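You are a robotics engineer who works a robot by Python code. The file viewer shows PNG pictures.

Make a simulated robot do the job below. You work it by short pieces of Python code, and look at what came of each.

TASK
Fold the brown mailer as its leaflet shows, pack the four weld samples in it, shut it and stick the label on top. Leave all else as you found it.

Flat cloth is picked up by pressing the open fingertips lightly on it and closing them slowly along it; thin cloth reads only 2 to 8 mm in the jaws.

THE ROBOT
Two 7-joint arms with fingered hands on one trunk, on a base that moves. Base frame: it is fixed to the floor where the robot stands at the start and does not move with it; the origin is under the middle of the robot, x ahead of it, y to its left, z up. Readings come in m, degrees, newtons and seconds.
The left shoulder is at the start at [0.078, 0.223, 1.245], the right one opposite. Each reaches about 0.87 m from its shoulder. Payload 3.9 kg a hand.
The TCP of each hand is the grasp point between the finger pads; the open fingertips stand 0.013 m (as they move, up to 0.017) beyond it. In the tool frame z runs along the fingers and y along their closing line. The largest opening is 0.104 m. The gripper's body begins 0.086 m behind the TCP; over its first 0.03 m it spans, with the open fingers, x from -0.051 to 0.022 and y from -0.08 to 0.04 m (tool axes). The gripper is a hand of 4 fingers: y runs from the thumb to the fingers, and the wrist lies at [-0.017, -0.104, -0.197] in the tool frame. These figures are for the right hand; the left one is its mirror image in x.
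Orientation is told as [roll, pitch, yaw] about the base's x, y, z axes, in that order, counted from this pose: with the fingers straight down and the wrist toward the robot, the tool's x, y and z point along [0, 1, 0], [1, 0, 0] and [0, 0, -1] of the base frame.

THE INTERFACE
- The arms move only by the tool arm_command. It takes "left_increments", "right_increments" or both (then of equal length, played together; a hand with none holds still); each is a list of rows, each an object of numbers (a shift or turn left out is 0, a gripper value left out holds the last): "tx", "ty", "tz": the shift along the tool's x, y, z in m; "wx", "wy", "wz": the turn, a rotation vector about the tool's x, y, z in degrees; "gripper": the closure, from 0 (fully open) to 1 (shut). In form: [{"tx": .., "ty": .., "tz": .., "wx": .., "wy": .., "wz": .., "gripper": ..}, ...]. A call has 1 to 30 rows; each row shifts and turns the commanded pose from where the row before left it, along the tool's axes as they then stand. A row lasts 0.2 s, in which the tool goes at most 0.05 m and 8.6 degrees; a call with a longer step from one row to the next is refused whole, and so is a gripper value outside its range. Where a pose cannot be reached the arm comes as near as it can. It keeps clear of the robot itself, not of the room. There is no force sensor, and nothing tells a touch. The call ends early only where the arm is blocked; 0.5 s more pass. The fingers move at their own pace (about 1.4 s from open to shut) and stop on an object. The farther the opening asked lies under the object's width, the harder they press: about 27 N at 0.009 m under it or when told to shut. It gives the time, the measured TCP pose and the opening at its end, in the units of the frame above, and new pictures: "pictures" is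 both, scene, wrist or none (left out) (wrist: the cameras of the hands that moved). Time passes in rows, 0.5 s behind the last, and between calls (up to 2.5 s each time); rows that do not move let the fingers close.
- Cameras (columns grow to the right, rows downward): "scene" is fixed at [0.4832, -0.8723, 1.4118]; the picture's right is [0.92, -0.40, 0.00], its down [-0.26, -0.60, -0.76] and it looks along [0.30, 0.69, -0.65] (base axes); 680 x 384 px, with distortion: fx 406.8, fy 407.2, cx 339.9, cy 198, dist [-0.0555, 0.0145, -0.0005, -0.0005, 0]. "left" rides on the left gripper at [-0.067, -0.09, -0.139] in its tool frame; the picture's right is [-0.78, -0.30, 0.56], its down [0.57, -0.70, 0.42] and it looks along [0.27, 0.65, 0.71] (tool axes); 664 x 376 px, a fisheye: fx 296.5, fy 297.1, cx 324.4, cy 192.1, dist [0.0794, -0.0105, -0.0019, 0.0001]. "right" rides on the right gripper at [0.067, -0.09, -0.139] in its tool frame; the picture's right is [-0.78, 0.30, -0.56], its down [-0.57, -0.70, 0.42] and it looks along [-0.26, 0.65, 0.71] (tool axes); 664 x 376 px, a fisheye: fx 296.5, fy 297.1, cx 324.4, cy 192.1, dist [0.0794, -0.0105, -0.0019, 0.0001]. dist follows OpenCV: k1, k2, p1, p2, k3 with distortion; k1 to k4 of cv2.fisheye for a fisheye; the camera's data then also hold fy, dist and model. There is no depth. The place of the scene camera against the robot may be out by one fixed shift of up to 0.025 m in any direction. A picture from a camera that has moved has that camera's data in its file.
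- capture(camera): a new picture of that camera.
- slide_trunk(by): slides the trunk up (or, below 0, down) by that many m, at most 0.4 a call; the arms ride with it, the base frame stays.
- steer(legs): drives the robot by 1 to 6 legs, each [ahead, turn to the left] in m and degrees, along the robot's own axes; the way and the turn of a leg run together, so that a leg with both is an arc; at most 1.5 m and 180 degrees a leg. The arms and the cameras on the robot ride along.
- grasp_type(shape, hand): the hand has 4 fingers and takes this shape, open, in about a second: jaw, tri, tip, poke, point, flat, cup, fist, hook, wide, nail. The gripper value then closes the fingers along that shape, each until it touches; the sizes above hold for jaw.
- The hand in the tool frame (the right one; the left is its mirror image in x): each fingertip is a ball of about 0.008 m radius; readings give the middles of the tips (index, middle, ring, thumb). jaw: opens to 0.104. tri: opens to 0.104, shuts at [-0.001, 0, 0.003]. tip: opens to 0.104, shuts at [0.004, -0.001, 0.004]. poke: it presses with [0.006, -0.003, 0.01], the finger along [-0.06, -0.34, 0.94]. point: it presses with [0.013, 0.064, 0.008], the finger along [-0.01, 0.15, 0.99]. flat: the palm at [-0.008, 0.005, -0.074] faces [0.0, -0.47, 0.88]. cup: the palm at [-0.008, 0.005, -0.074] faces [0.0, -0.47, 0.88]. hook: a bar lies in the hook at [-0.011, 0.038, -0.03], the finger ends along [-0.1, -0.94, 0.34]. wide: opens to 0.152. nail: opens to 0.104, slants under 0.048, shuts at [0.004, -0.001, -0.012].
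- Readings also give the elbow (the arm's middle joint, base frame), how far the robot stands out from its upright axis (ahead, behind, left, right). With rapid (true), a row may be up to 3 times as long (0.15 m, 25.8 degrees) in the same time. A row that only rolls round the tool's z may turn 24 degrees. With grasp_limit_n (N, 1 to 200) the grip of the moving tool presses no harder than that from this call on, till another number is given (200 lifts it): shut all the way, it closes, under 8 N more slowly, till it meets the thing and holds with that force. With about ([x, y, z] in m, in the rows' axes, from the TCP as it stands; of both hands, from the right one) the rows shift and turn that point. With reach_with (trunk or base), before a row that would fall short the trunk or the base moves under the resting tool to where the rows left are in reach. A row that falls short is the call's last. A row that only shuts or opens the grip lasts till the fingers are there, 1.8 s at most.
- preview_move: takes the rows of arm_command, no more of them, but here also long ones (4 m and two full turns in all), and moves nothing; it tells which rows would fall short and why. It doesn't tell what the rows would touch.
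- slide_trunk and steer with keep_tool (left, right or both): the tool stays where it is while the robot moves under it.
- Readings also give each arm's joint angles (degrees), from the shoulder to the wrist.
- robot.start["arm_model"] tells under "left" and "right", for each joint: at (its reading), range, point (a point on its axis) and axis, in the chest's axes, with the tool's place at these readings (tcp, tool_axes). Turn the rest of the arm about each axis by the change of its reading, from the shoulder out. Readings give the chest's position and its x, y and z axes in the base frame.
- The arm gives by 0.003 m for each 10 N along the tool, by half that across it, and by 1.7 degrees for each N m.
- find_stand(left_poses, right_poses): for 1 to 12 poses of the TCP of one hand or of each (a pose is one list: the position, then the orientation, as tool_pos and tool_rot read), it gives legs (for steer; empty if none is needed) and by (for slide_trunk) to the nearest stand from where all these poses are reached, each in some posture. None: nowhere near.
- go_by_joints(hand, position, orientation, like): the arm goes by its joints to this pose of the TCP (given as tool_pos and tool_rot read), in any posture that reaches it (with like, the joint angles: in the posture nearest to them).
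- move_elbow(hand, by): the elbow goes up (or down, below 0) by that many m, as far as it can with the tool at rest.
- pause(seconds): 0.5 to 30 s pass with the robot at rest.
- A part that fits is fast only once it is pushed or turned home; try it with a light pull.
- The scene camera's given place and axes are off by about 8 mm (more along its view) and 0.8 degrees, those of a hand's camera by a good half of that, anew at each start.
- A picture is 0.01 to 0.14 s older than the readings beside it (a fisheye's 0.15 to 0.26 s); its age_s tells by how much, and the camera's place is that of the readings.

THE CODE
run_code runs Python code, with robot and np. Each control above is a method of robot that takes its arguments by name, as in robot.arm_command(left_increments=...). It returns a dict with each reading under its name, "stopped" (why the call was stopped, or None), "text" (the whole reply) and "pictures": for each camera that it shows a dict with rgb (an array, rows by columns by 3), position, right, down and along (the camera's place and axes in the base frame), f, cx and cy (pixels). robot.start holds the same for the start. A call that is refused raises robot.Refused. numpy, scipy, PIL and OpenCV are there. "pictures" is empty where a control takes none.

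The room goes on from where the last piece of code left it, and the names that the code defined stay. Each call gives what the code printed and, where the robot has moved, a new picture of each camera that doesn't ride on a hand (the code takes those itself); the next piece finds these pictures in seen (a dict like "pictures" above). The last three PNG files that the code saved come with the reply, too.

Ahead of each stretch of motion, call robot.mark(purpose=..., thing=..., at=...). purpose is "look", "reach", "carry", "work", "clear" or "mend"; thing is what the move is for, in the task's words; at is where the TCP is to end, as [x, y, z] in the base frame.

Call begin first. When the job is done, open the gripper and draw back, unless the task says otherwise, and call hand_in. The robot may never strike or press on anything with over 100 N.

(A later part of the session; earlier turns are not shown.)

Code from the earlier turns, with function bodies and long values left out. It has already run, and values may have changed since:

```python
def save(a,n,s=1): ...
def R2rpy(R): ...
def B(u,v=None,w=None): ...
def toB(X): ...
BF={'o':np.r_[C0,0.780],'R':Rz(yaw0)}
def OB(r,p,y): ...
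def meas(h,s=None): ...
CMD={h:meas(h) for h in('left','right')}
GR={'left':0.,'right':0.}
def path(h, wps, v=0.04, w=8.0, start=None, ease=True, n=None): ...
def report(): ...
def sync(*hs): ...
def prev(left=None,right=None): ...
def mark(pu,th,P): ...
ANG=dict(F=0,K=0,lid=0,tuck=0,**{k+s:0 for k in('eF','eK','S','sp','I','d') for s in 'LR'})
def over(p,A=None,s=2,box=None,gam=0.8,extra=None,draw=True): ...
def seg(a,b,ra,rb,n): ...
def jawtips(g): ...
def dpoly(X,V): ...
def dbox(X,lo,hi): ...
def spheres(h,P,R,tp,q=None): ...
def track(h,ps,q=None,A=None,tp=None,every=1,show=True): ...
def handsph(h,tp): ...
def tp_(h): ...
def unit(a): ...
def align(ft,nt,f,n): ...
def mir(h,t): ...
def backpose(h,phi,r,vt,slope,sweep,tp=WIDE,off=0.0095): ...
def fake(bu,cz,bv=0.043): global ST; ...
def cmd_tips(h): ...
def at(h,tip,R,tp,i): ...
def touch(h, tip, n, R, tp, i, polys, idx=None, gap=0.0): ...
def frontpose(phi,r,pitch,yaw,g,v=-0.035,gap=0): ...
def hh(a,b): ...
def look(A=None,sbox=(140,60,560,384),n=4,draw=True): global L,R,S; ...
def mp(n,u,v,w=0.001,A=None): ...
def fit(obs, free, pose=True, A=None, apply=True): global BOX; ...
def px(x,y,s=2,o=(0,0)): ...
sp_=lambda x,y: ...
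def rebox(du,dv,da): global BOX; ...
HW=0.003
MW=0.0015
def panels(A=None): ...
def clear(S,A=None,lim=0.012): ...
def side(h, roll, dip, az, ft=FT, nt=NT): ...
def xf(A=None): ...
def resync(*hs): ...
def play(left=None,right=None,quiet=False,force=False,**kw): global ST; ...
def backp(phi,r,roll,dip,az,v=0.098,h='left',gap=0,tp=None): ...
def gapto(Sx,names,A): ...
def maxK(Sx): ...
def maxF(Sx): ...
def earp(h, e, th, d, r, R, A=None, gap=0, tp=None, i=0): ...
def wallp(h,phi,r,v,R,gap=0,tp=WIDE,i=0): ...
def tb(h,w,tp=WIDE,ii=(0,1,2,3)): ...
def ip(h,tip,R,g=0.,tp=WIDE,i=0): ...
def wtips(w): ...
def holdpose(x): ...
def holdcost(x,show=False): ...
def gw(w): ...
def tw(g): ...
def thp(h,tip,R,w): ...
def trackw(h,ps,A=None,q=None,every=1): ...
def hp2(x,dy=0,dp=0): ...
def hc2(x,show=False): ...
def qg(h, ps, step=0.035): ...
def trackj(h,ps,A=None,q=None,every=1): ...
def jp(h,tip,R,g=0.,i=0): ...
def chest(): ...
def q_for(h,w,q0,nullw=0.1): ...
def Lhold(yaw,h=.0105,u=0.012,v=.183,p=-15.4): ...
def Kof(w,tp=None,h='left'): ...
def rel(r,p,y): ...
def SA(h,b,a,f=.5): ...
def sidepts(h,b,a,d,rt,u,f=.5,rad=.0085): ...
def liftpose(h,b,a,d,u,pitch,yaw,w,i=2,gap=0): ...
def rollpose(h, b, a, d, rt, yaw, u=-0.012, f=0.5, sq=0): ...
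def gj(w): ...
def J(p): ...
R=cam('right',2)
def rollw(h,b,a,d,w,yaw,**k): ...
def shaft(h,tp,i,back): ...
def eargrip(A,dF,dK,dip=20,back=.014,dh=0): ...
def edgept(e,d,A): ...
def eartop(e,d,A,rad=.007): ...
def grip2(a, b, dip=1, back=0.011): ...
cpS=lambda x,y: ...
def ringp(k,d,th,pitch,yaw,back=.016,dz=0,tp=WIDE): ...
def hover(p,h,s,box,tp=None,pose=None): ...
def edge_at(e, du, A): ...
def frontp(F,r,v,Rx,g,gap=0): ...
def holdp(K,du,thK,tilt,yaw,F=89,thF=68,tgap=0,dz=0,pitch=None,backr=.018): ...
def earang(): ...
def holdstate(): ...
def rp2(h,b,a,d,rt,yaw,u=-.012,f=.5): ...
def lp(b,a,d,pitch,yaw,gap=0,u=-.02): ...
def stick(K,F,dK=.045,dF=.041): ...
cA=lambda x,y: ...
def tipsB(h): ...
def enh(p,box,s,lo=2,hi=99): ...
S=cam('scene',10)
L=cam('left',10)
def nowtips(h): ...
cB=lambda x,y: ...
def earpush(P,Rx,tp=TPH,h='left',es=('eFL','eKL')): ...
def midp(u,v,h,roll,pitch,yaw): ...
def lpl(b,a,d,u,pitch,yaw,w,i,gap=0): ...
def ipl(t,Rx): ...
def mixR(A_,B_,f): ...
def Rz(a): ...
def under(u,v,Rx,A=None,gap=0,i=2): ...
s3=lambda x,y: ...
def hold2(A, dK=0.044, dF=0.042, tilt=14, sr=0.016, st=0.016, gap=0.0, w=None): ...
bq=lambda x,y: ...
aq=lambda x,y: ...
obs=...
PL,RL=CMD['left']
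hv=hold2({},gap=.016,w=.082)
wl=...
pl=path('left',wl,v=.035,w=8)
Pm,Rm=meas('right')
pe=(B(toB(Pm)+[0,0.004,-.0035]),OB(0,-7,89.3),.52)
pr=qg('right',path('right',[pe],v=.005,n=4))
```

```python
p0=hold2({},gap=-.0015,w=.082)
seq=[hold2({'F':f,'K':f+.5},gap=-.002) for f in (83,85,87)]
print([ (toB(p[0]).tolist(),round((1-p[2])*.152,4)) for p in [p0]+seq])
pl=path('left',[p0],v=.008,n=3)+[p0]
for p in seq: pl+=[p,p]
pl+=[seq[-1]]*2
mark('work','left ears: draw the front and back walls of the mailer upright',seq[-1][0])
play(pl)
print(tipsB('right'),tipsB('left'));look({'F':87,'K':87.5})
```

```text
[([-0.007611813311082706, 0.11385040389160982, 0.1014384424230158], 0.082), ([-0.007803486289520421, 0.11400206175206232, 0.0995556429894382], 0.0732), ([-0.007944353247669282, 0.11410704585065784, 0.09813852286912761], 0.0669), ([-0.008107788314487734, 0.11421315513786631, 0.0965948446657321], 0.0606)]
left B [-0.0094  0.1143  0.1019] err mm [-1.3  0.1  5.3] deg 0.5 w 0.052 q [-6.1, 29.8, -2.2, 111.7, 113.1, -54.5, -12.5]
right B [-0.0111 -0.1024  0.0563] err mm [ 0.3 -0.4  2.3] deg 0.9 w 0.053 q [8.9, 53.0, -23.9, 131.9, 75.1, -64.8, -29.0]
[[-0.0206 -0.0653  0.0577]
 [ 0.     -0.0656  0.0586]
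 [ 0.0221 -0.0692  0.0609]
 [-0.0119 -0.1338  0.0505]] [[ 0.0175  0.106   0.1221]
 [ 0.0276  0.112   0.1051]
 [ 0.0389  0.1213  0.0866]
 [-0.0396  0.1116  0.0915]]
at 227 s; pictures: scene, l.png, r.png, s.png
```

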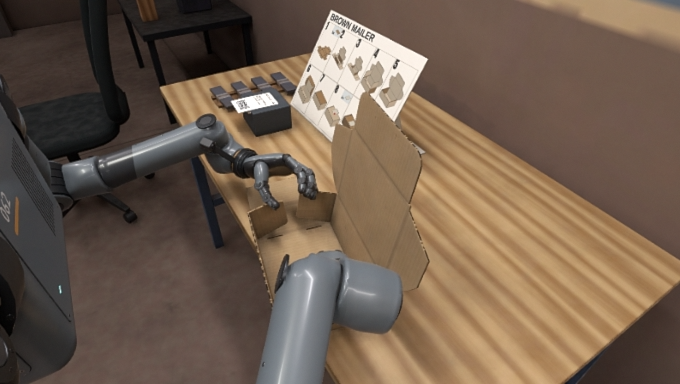

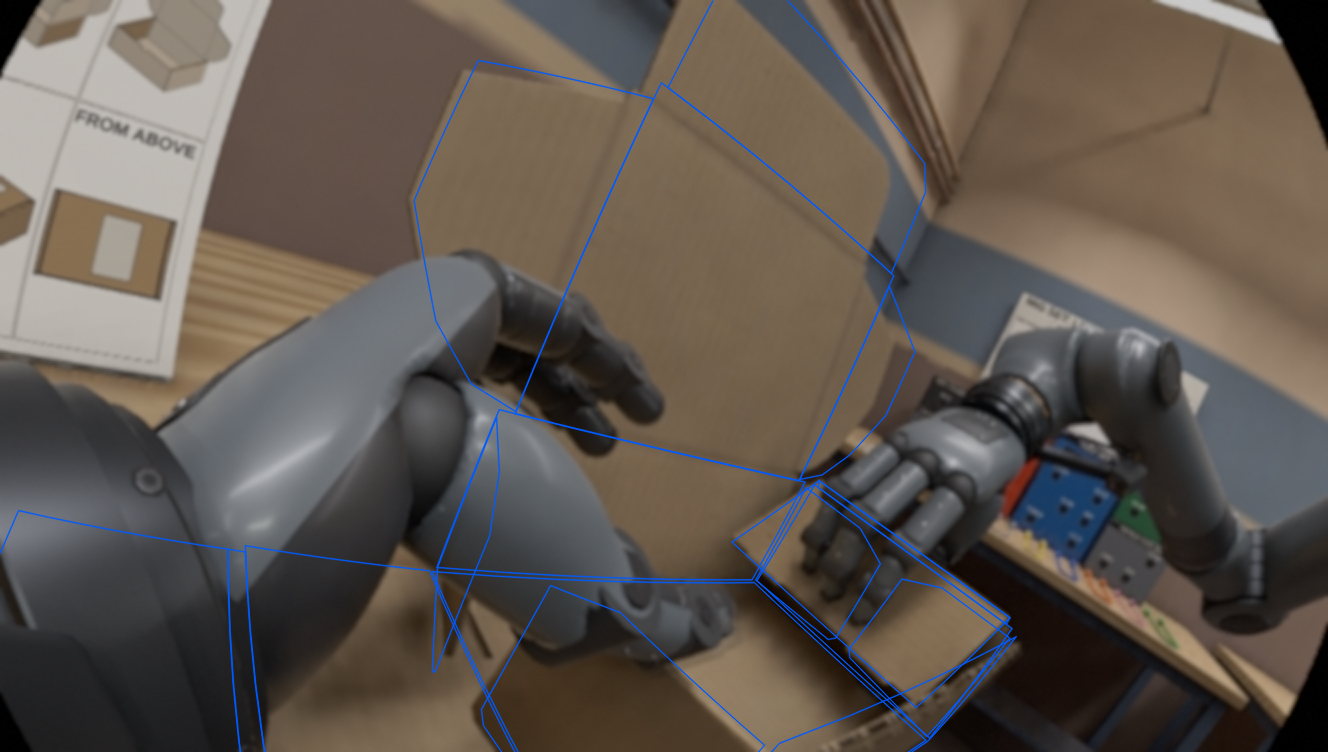

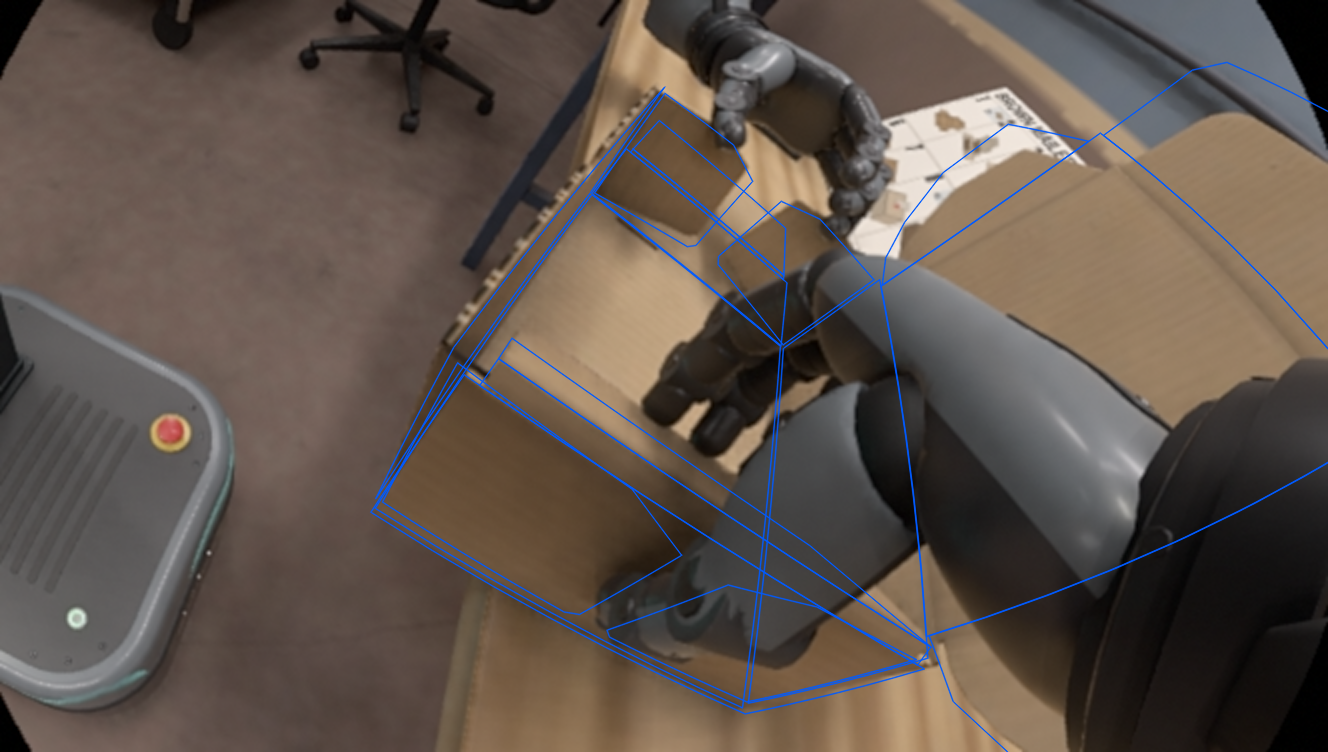

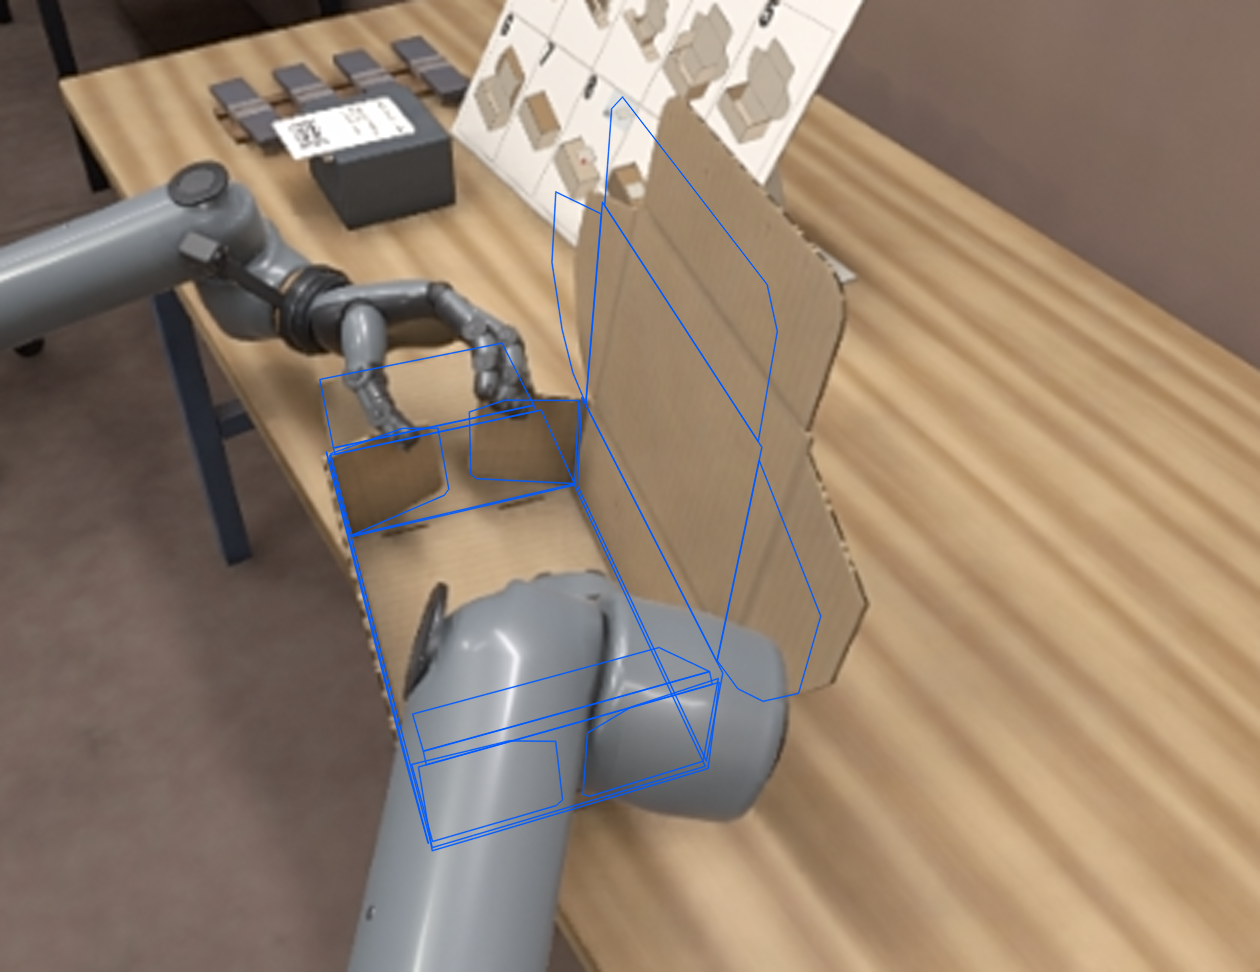

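```python
PR,RR=CMD['right'];pe=(B(toB(PR)+[0,.003,.003]),RR,.42)
mark('mend','right inner wall of the mailer: take its load off the ears',pe[0])
play(right=[pe]*4)
print(tipsB('right'),tipsB('left'));look({'F':86,'K':84})
```

```text
left B [-0.0078  0.1141  0.1016] err mm [ 0.3 -0.1  5. ] deg 0.6 w 0.0572 q [-6.1, 29.6, -2.0, 111.5, 113.3, -54.6, -13.0]
right B [-0.0117 -0.0991  0.0569] err mm [-0.3 -0.1 -0.1] deg 0.5 w 0.0592 q [9.7, 52.9, -24.6, 131.9, 74.6, -65.3, -28.1]
[[-0.0216 -0.059   0.0576]
 [-0.0006 -0.0592  0.0589]
 [ 0.0218 -0.0632  0.0611]
 [-0.0116 -0.1336  0.0509]] [[ 0.0225  0.1061  0.1229]
 [ 0.032   0.112   0.1045]
 [ 0.0406  0.1211  0.0865]
 [-0.0406  0.1119  0.0881]]
at 229 s; pictures: scene, l.png, r.png, s.png
```

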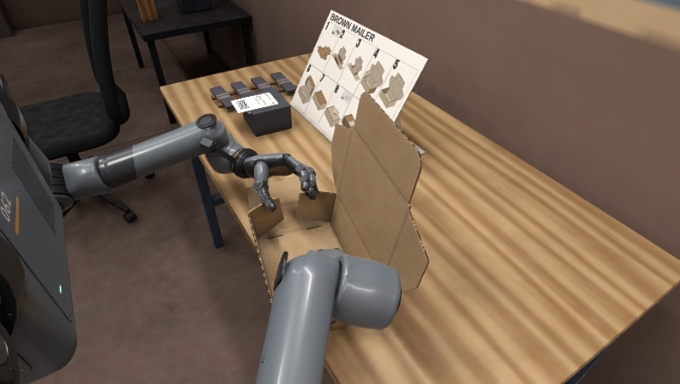

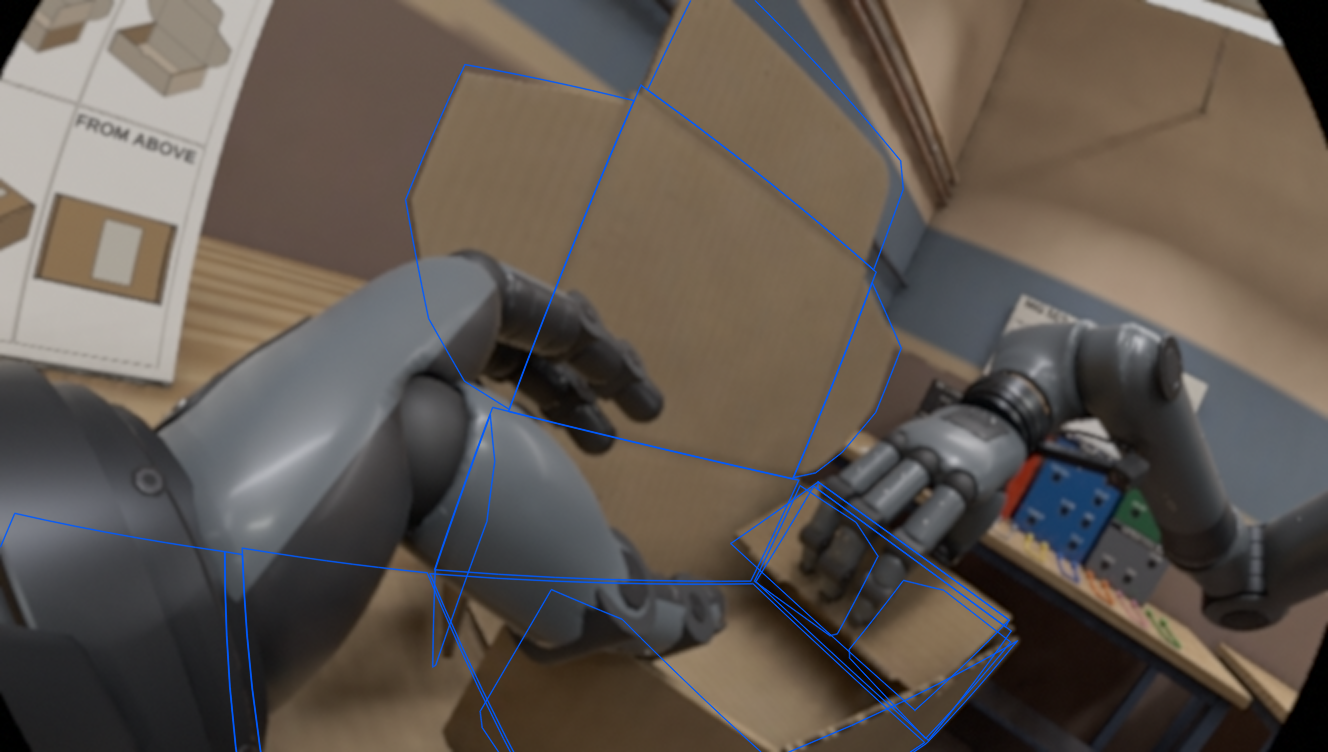

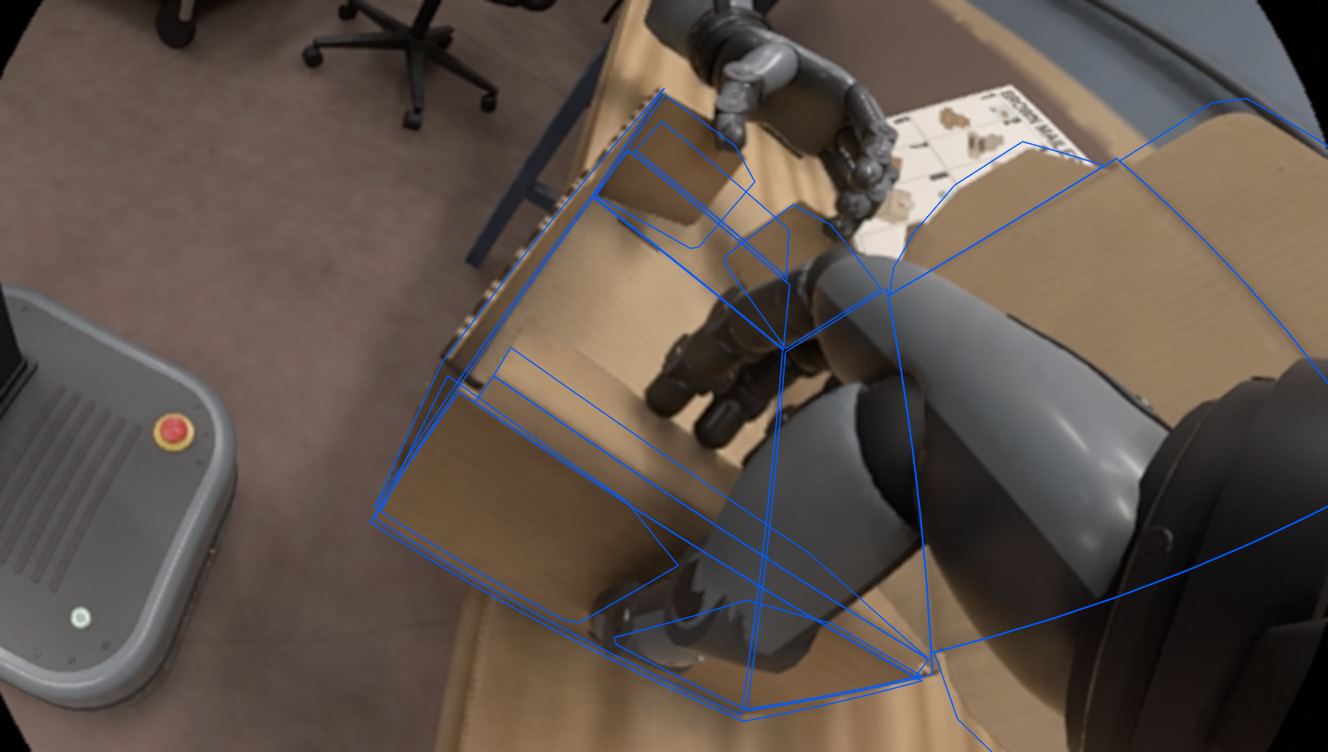

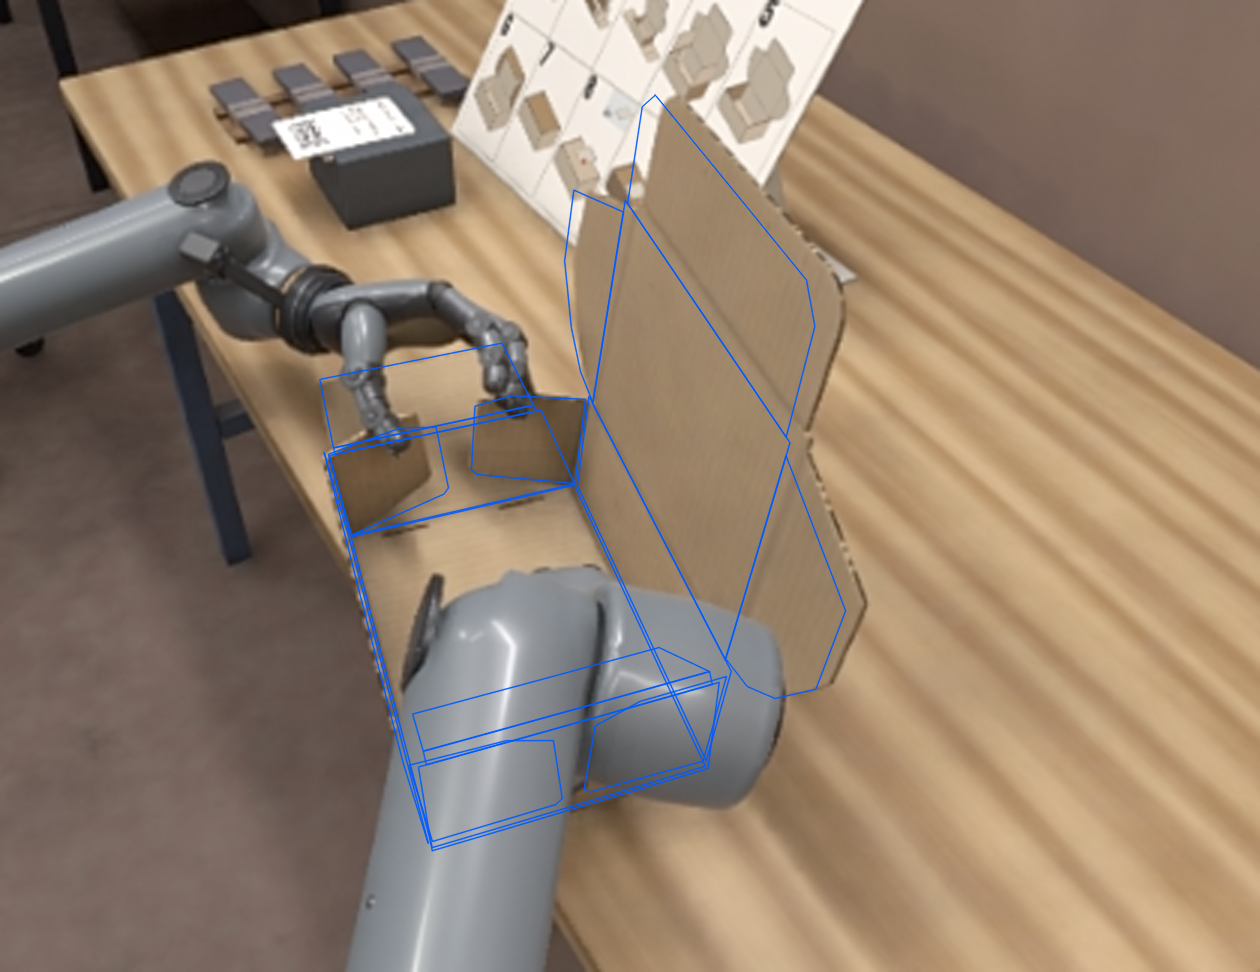

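```python
fit([(S,sp_(680,96),'tuck',.392,.092),(S,sp_(590,398),'K',.162,.12),(S,sp_(430,476),'eFL',-.084,.193),(S,sp_(415,415),'eFL',-.144,.194),(R,px(693,226),'eFL',-.084,.193),(R,px(443,358),'F',-.162,-.12,0),(S,sp_(328,455),'F',-.162,.12,0),(S,sp_(472,467),'eKL',.084,.193),(R,px(797,205),'eKL',.144,.194),(R,px(1118,168),'lid',.316,.112),(S,sp_(866,603),'dR',.282,-.186),(S,sp_(349,535),'floor',-.0805,.1223),(R,px(375,519),'SR',-.081,-.1235,0)],['F','K','eFL','eKL'])
save(enh(L,(340,200,540,376),5),'a.png');save(enh(R,(400,270,520,376),8),'b.png');save(over(S,None,8,(230,140,360,250)),'c.png');holdstate()
```

```text
box [ -0.1302   0.029  -13.0544] {'F': 86.1, 'K': 81.4, 'eFL': 62.3, 'eKL': 71.4} res [-1.4 -1.2  0.4 -1.6 -0.  -0.8  0.9 -1.5 -1.   0.7  0.9 -1.1 -2.4 -1.2 -0.3  0.6  0.6 -0.8  1.2  1.5 -1.2 -0.3  0.2 -0.2 -1.4  2.5]
eKL axis to edge 0.0078 at mm from tip 16 d 51
eFL axis to edge 0.0182 at mm from tip 28 d 49
at 229 s; pictures: a.png, b.png, c.png
```

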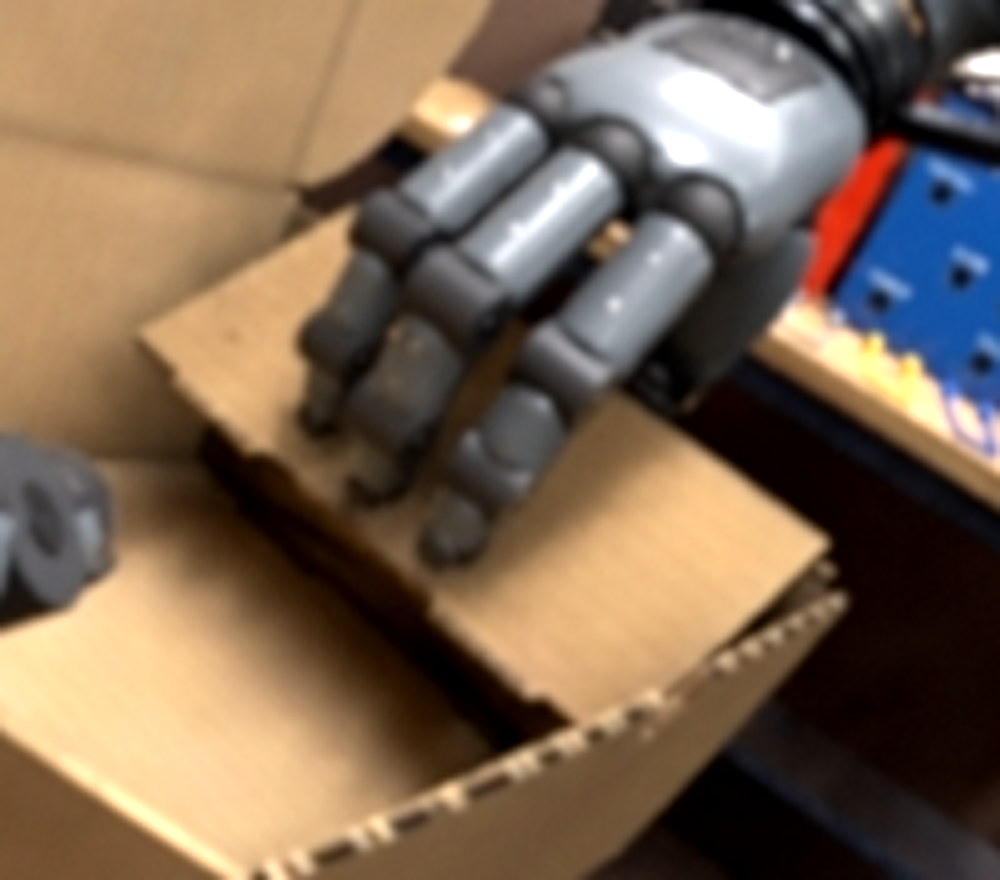

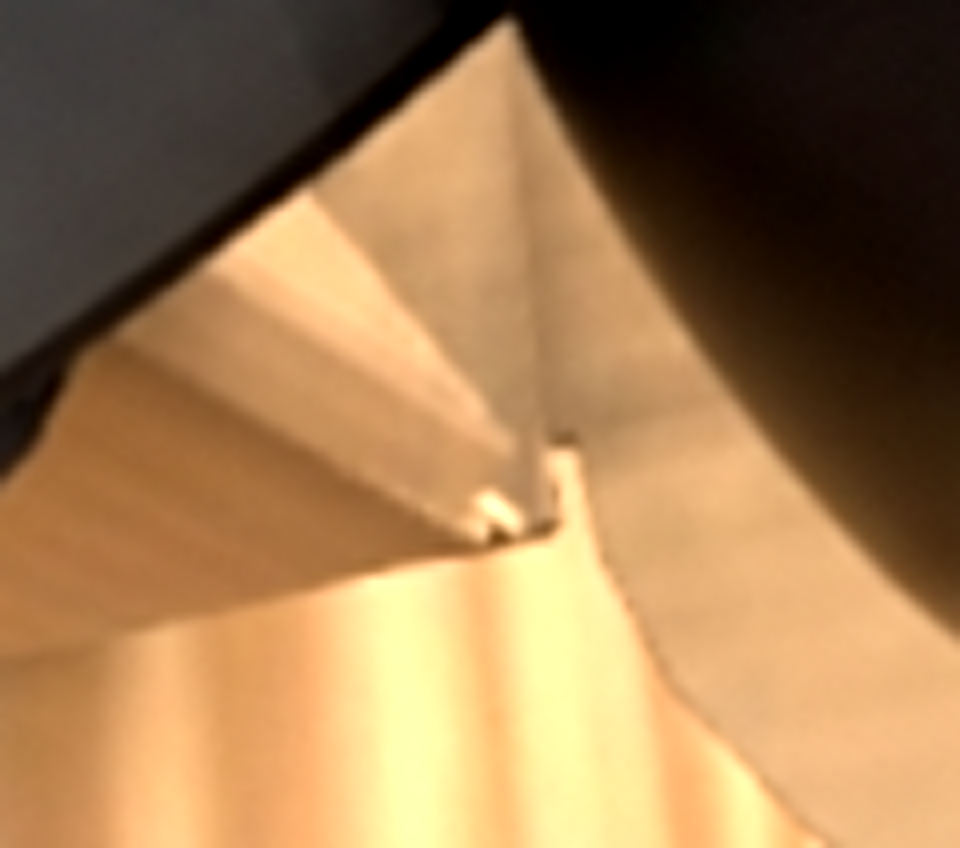

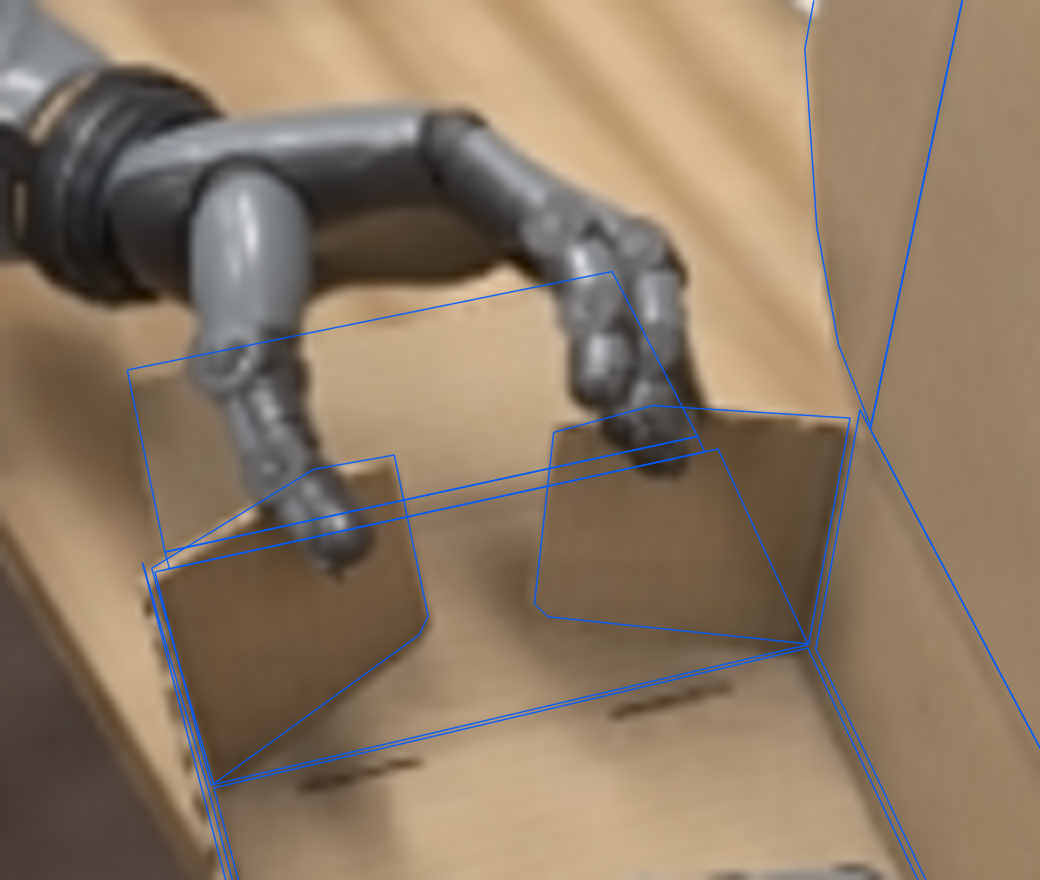

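```python
PL,RL=CMD['left'];w0=(1-GR['left'])*.152
pl=[]
for k in (1,2):
    p=(PL-RL[:,1]*.0027*k+[0,0,.0003*k],RL,gw(w0-.0054*k));pl+=[p,p,p]
mark('work','back left ear: draw the back wall of the mailer upright',pl[-1][0])
play(pl)
print(tipsB('right'),tipsB('left'));look({'F':86,'K':86})
```

```text
left B [-0.0123  0.1103  0.1001] err mm [ 0.5 -2.4  4.9] deg 0.7 w 0.0489 q [-7.0, 29.6, -1.9, 112.2, 113.3, -54.6, -13.2]
right B [-0.0122 -0.1026  0.0567] err mm [ 0.2 -1.8 -0.3] deg 0.4 w 0.0572 q [9.8, 52.8, -24.7, 131.7, 74.5, -65.3, -28.1]
[[-0.0212 -0.064   0.0574]
 [-0.0005 -0.0654  0.0586]
 [ 0.0217 -0.067   0.0609]
 [-0.0122 -0.1375  0.0485]] [[ 0.0139  0.1026  0.1201]
 [ 0.0227  0.1083  0.1017]
 [ 0.0302  0.1164  0.083 ]
 [-0.0434  0.1087  0.0879]]
at 231 s; pictures: scene, l.png, r.png, s.png
```

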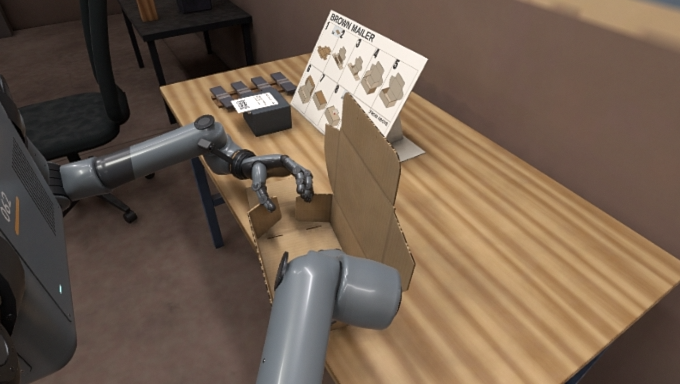

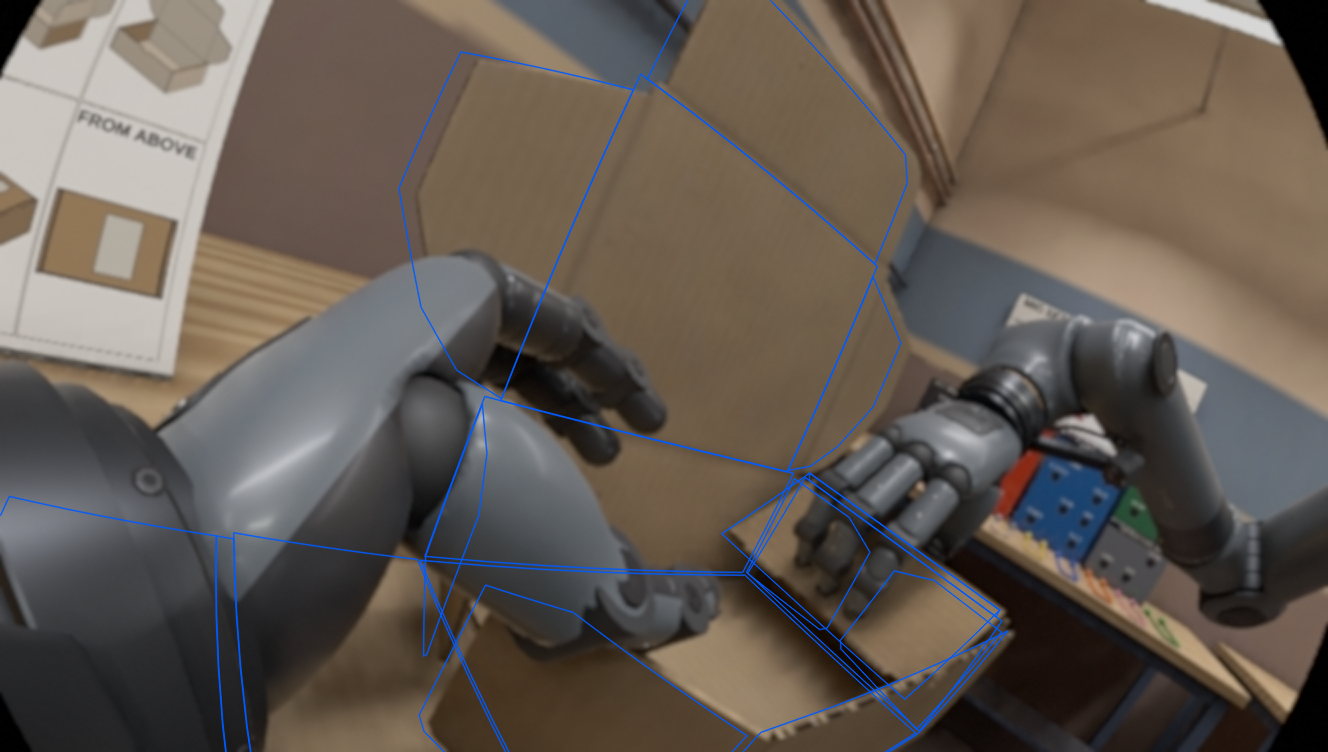

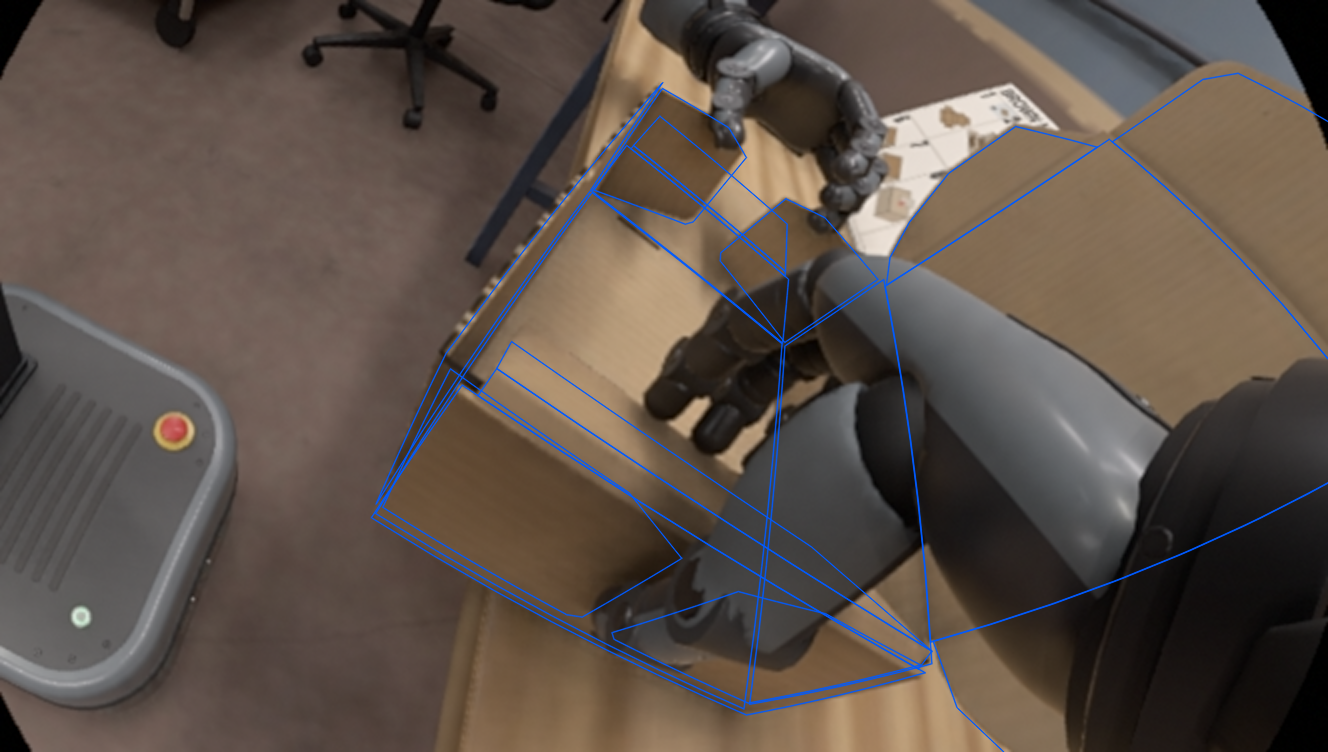

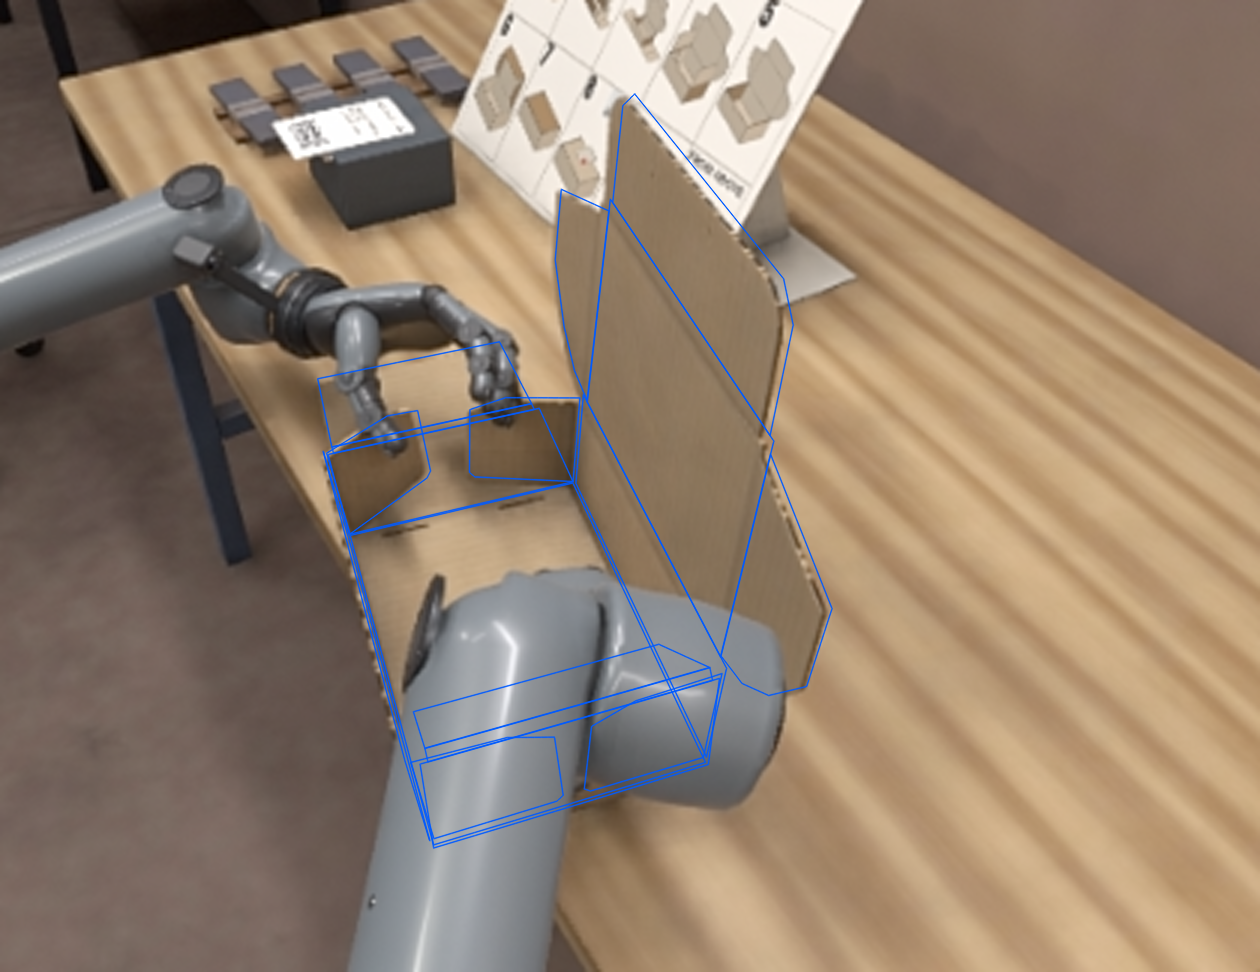

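```python
ANG.update(K=87.5)
sq=[]
for b,a,d,rt in((88,131,.063,.045),(89,139,.062,.043),(89,147,.06,.041),(89.5,155,.058,.039)):
    P,Rx,w=rollpose('right',b,a,d,rt,89,u=-.02,f=.42);sq.append((P,Rx,gj(w)));print(a,toB(P),R2rpy(BF['R'].T@Rx),round(w,4),tb('right',sq[-1],jawtips(gj(w)),(0,3)))
print(toB(CMD['right'][0]),GR)
pr=qg('right',[p for p in sq for _ in range(2)]+[sq[-1]]*2)
mark('work','right inner wall of the mailer: roll it over the ears',sq[-1][0])
play(right=pr)
print(tipsB('right'),tipsB('left'));look(SA('right',89,155,.42))
```

```text
131 [-0.0111 -0.1018  0.0551] [-0.     -9.2911 89.    ] 0.051 [[-0.02, -0.068, 0.057], [-0.012, -0.135, 0.048]]
139 [-0.0114 -0.1035  0.0504] [-0.     -4.5628 89.    ] 0.0448 [[-0.02, -0.073, 0.049], [-0.012, -0.134, 0.046]]
147 [-0.0117 -0.1068  0.047 ] [-0.     -1.8971 89.    ] 0.0377 [[-0.02, -0.08, 0.044], [-0.012, -0.134, 0.044]]
155 [-0.0119 -0.11    0.0441] [ 0.      0.6512 89.    ] 0.0303 [[-0.02, -0.087, 0.04], [-0.012, -0.134, 0.042]]
[-0.0124 -0.1008  0.057 ] {'left': 0.6725028836440256, 'right': 0.42}
left B [-0.0128  0.1121  0.0976] err mm [-0.  -0.5  2.4] deg 0.3 w 0.0505 q [-7.1, 29.5, -2.1, 112.0, 113.3, -54.7, -13.3]
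right B [-0.0104 -0.1097  0.0424] err mm [ 1.5  0.3 -1.7] deg 0.3 w 0.0304 q [13.8, 53.4, -29.8, 131.1, 69.2, -69.8, -23.8]
[[-0.0185 -0.087   0.0378]
 [ 0.0013 -0.0865  0.0382]
 [ 0.021  -0.0872  0.0427]
 [-0.0095 -0.134   0.0394]] [[ 0.0135  0.1045  0.1174]
 [ 0.0222  0.1102  0.0989]
 [ 0.0297  0.1193  0.0812]
 [-0.0444  0.1108  0.0842]]
at 233 s; pictures: scene, l.png, r.png, s.png
```

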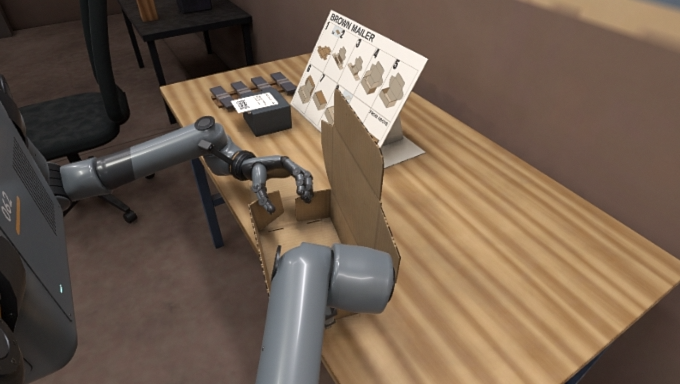

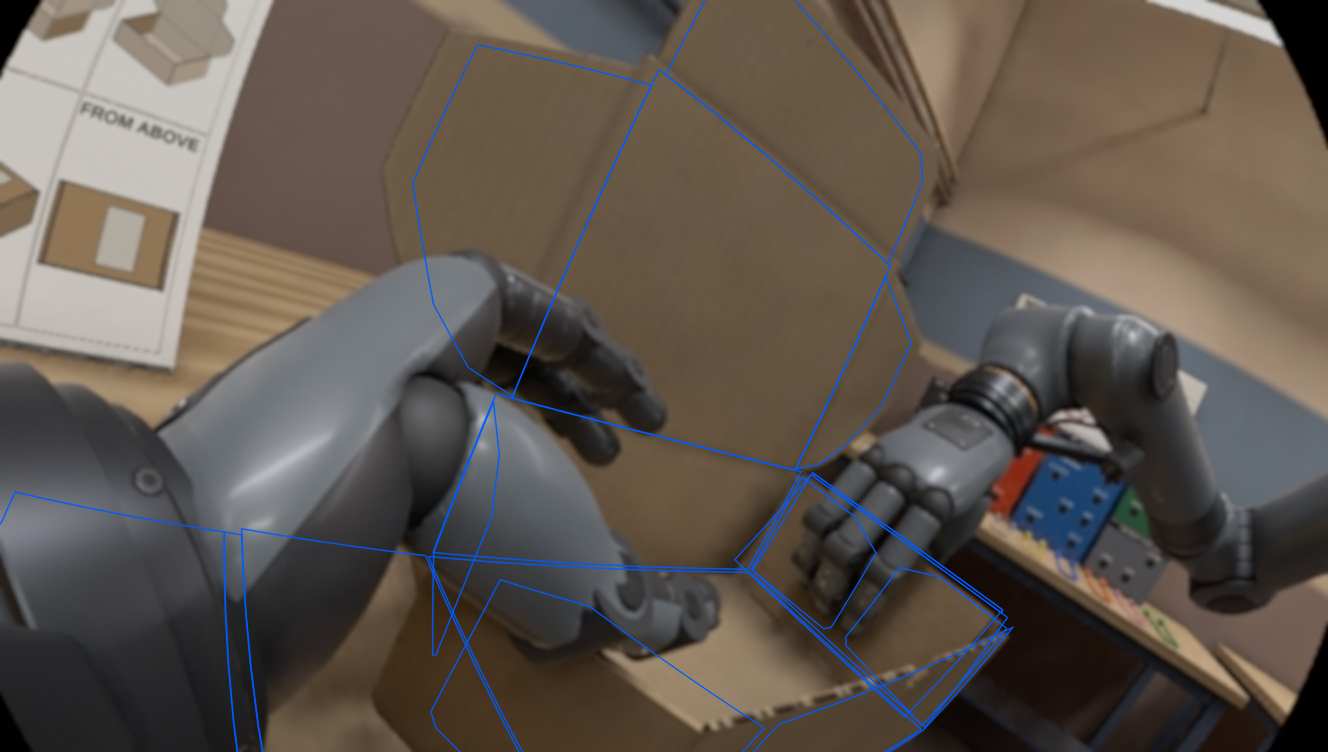

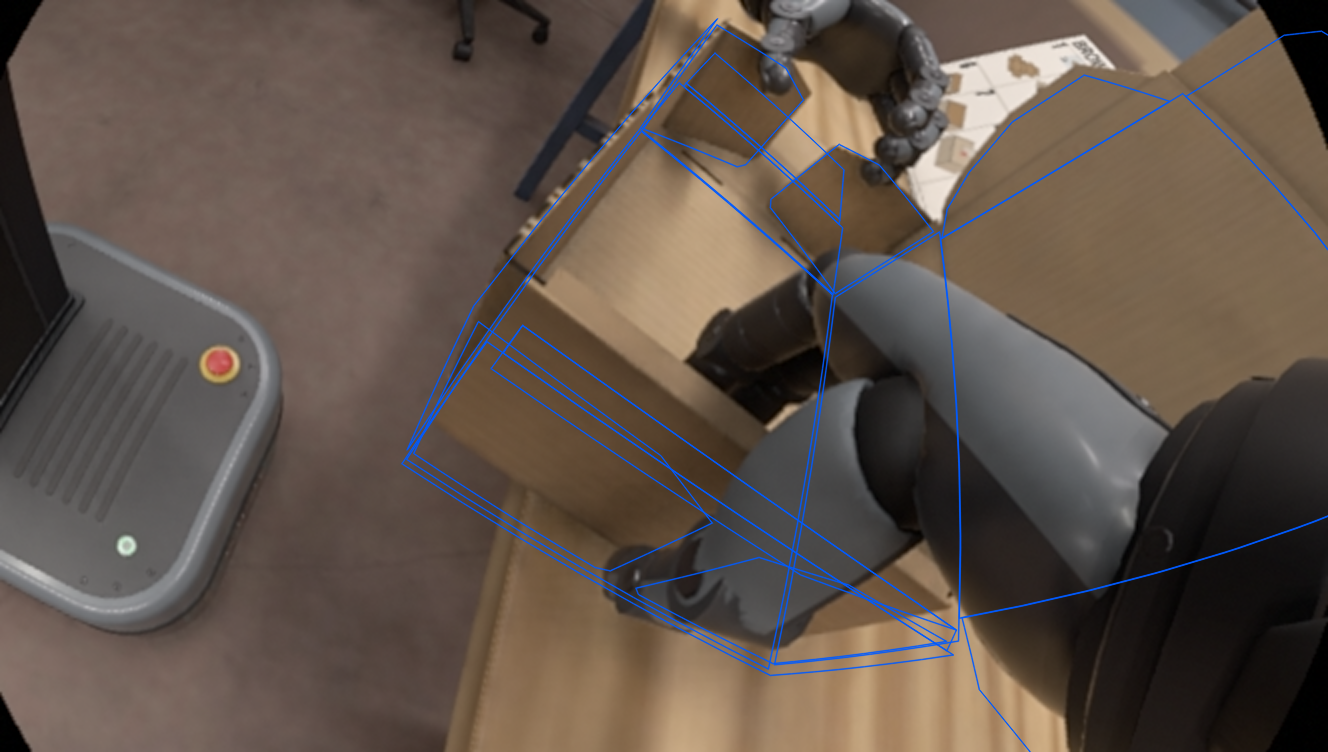

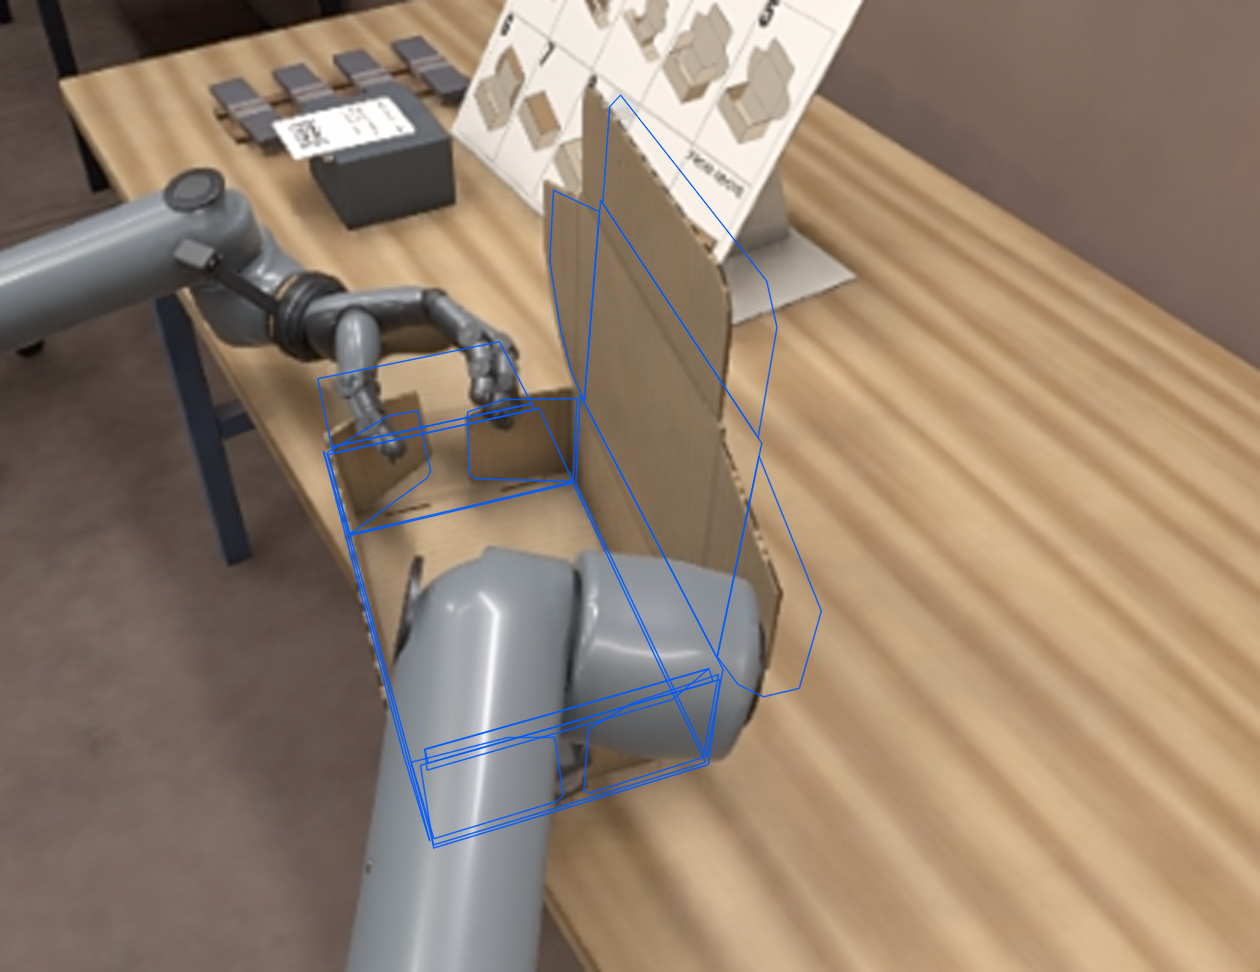

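```python
save(enh(L,(340,200,540,376),5),'a.png');save(enh(R,(190,100,500,340),4),'b.png');save(over(S,None,8,(230,140,360,250),draw=False),'c.png')
```

```text
at 233 s; pictures: a.png, b.png, c.png
```

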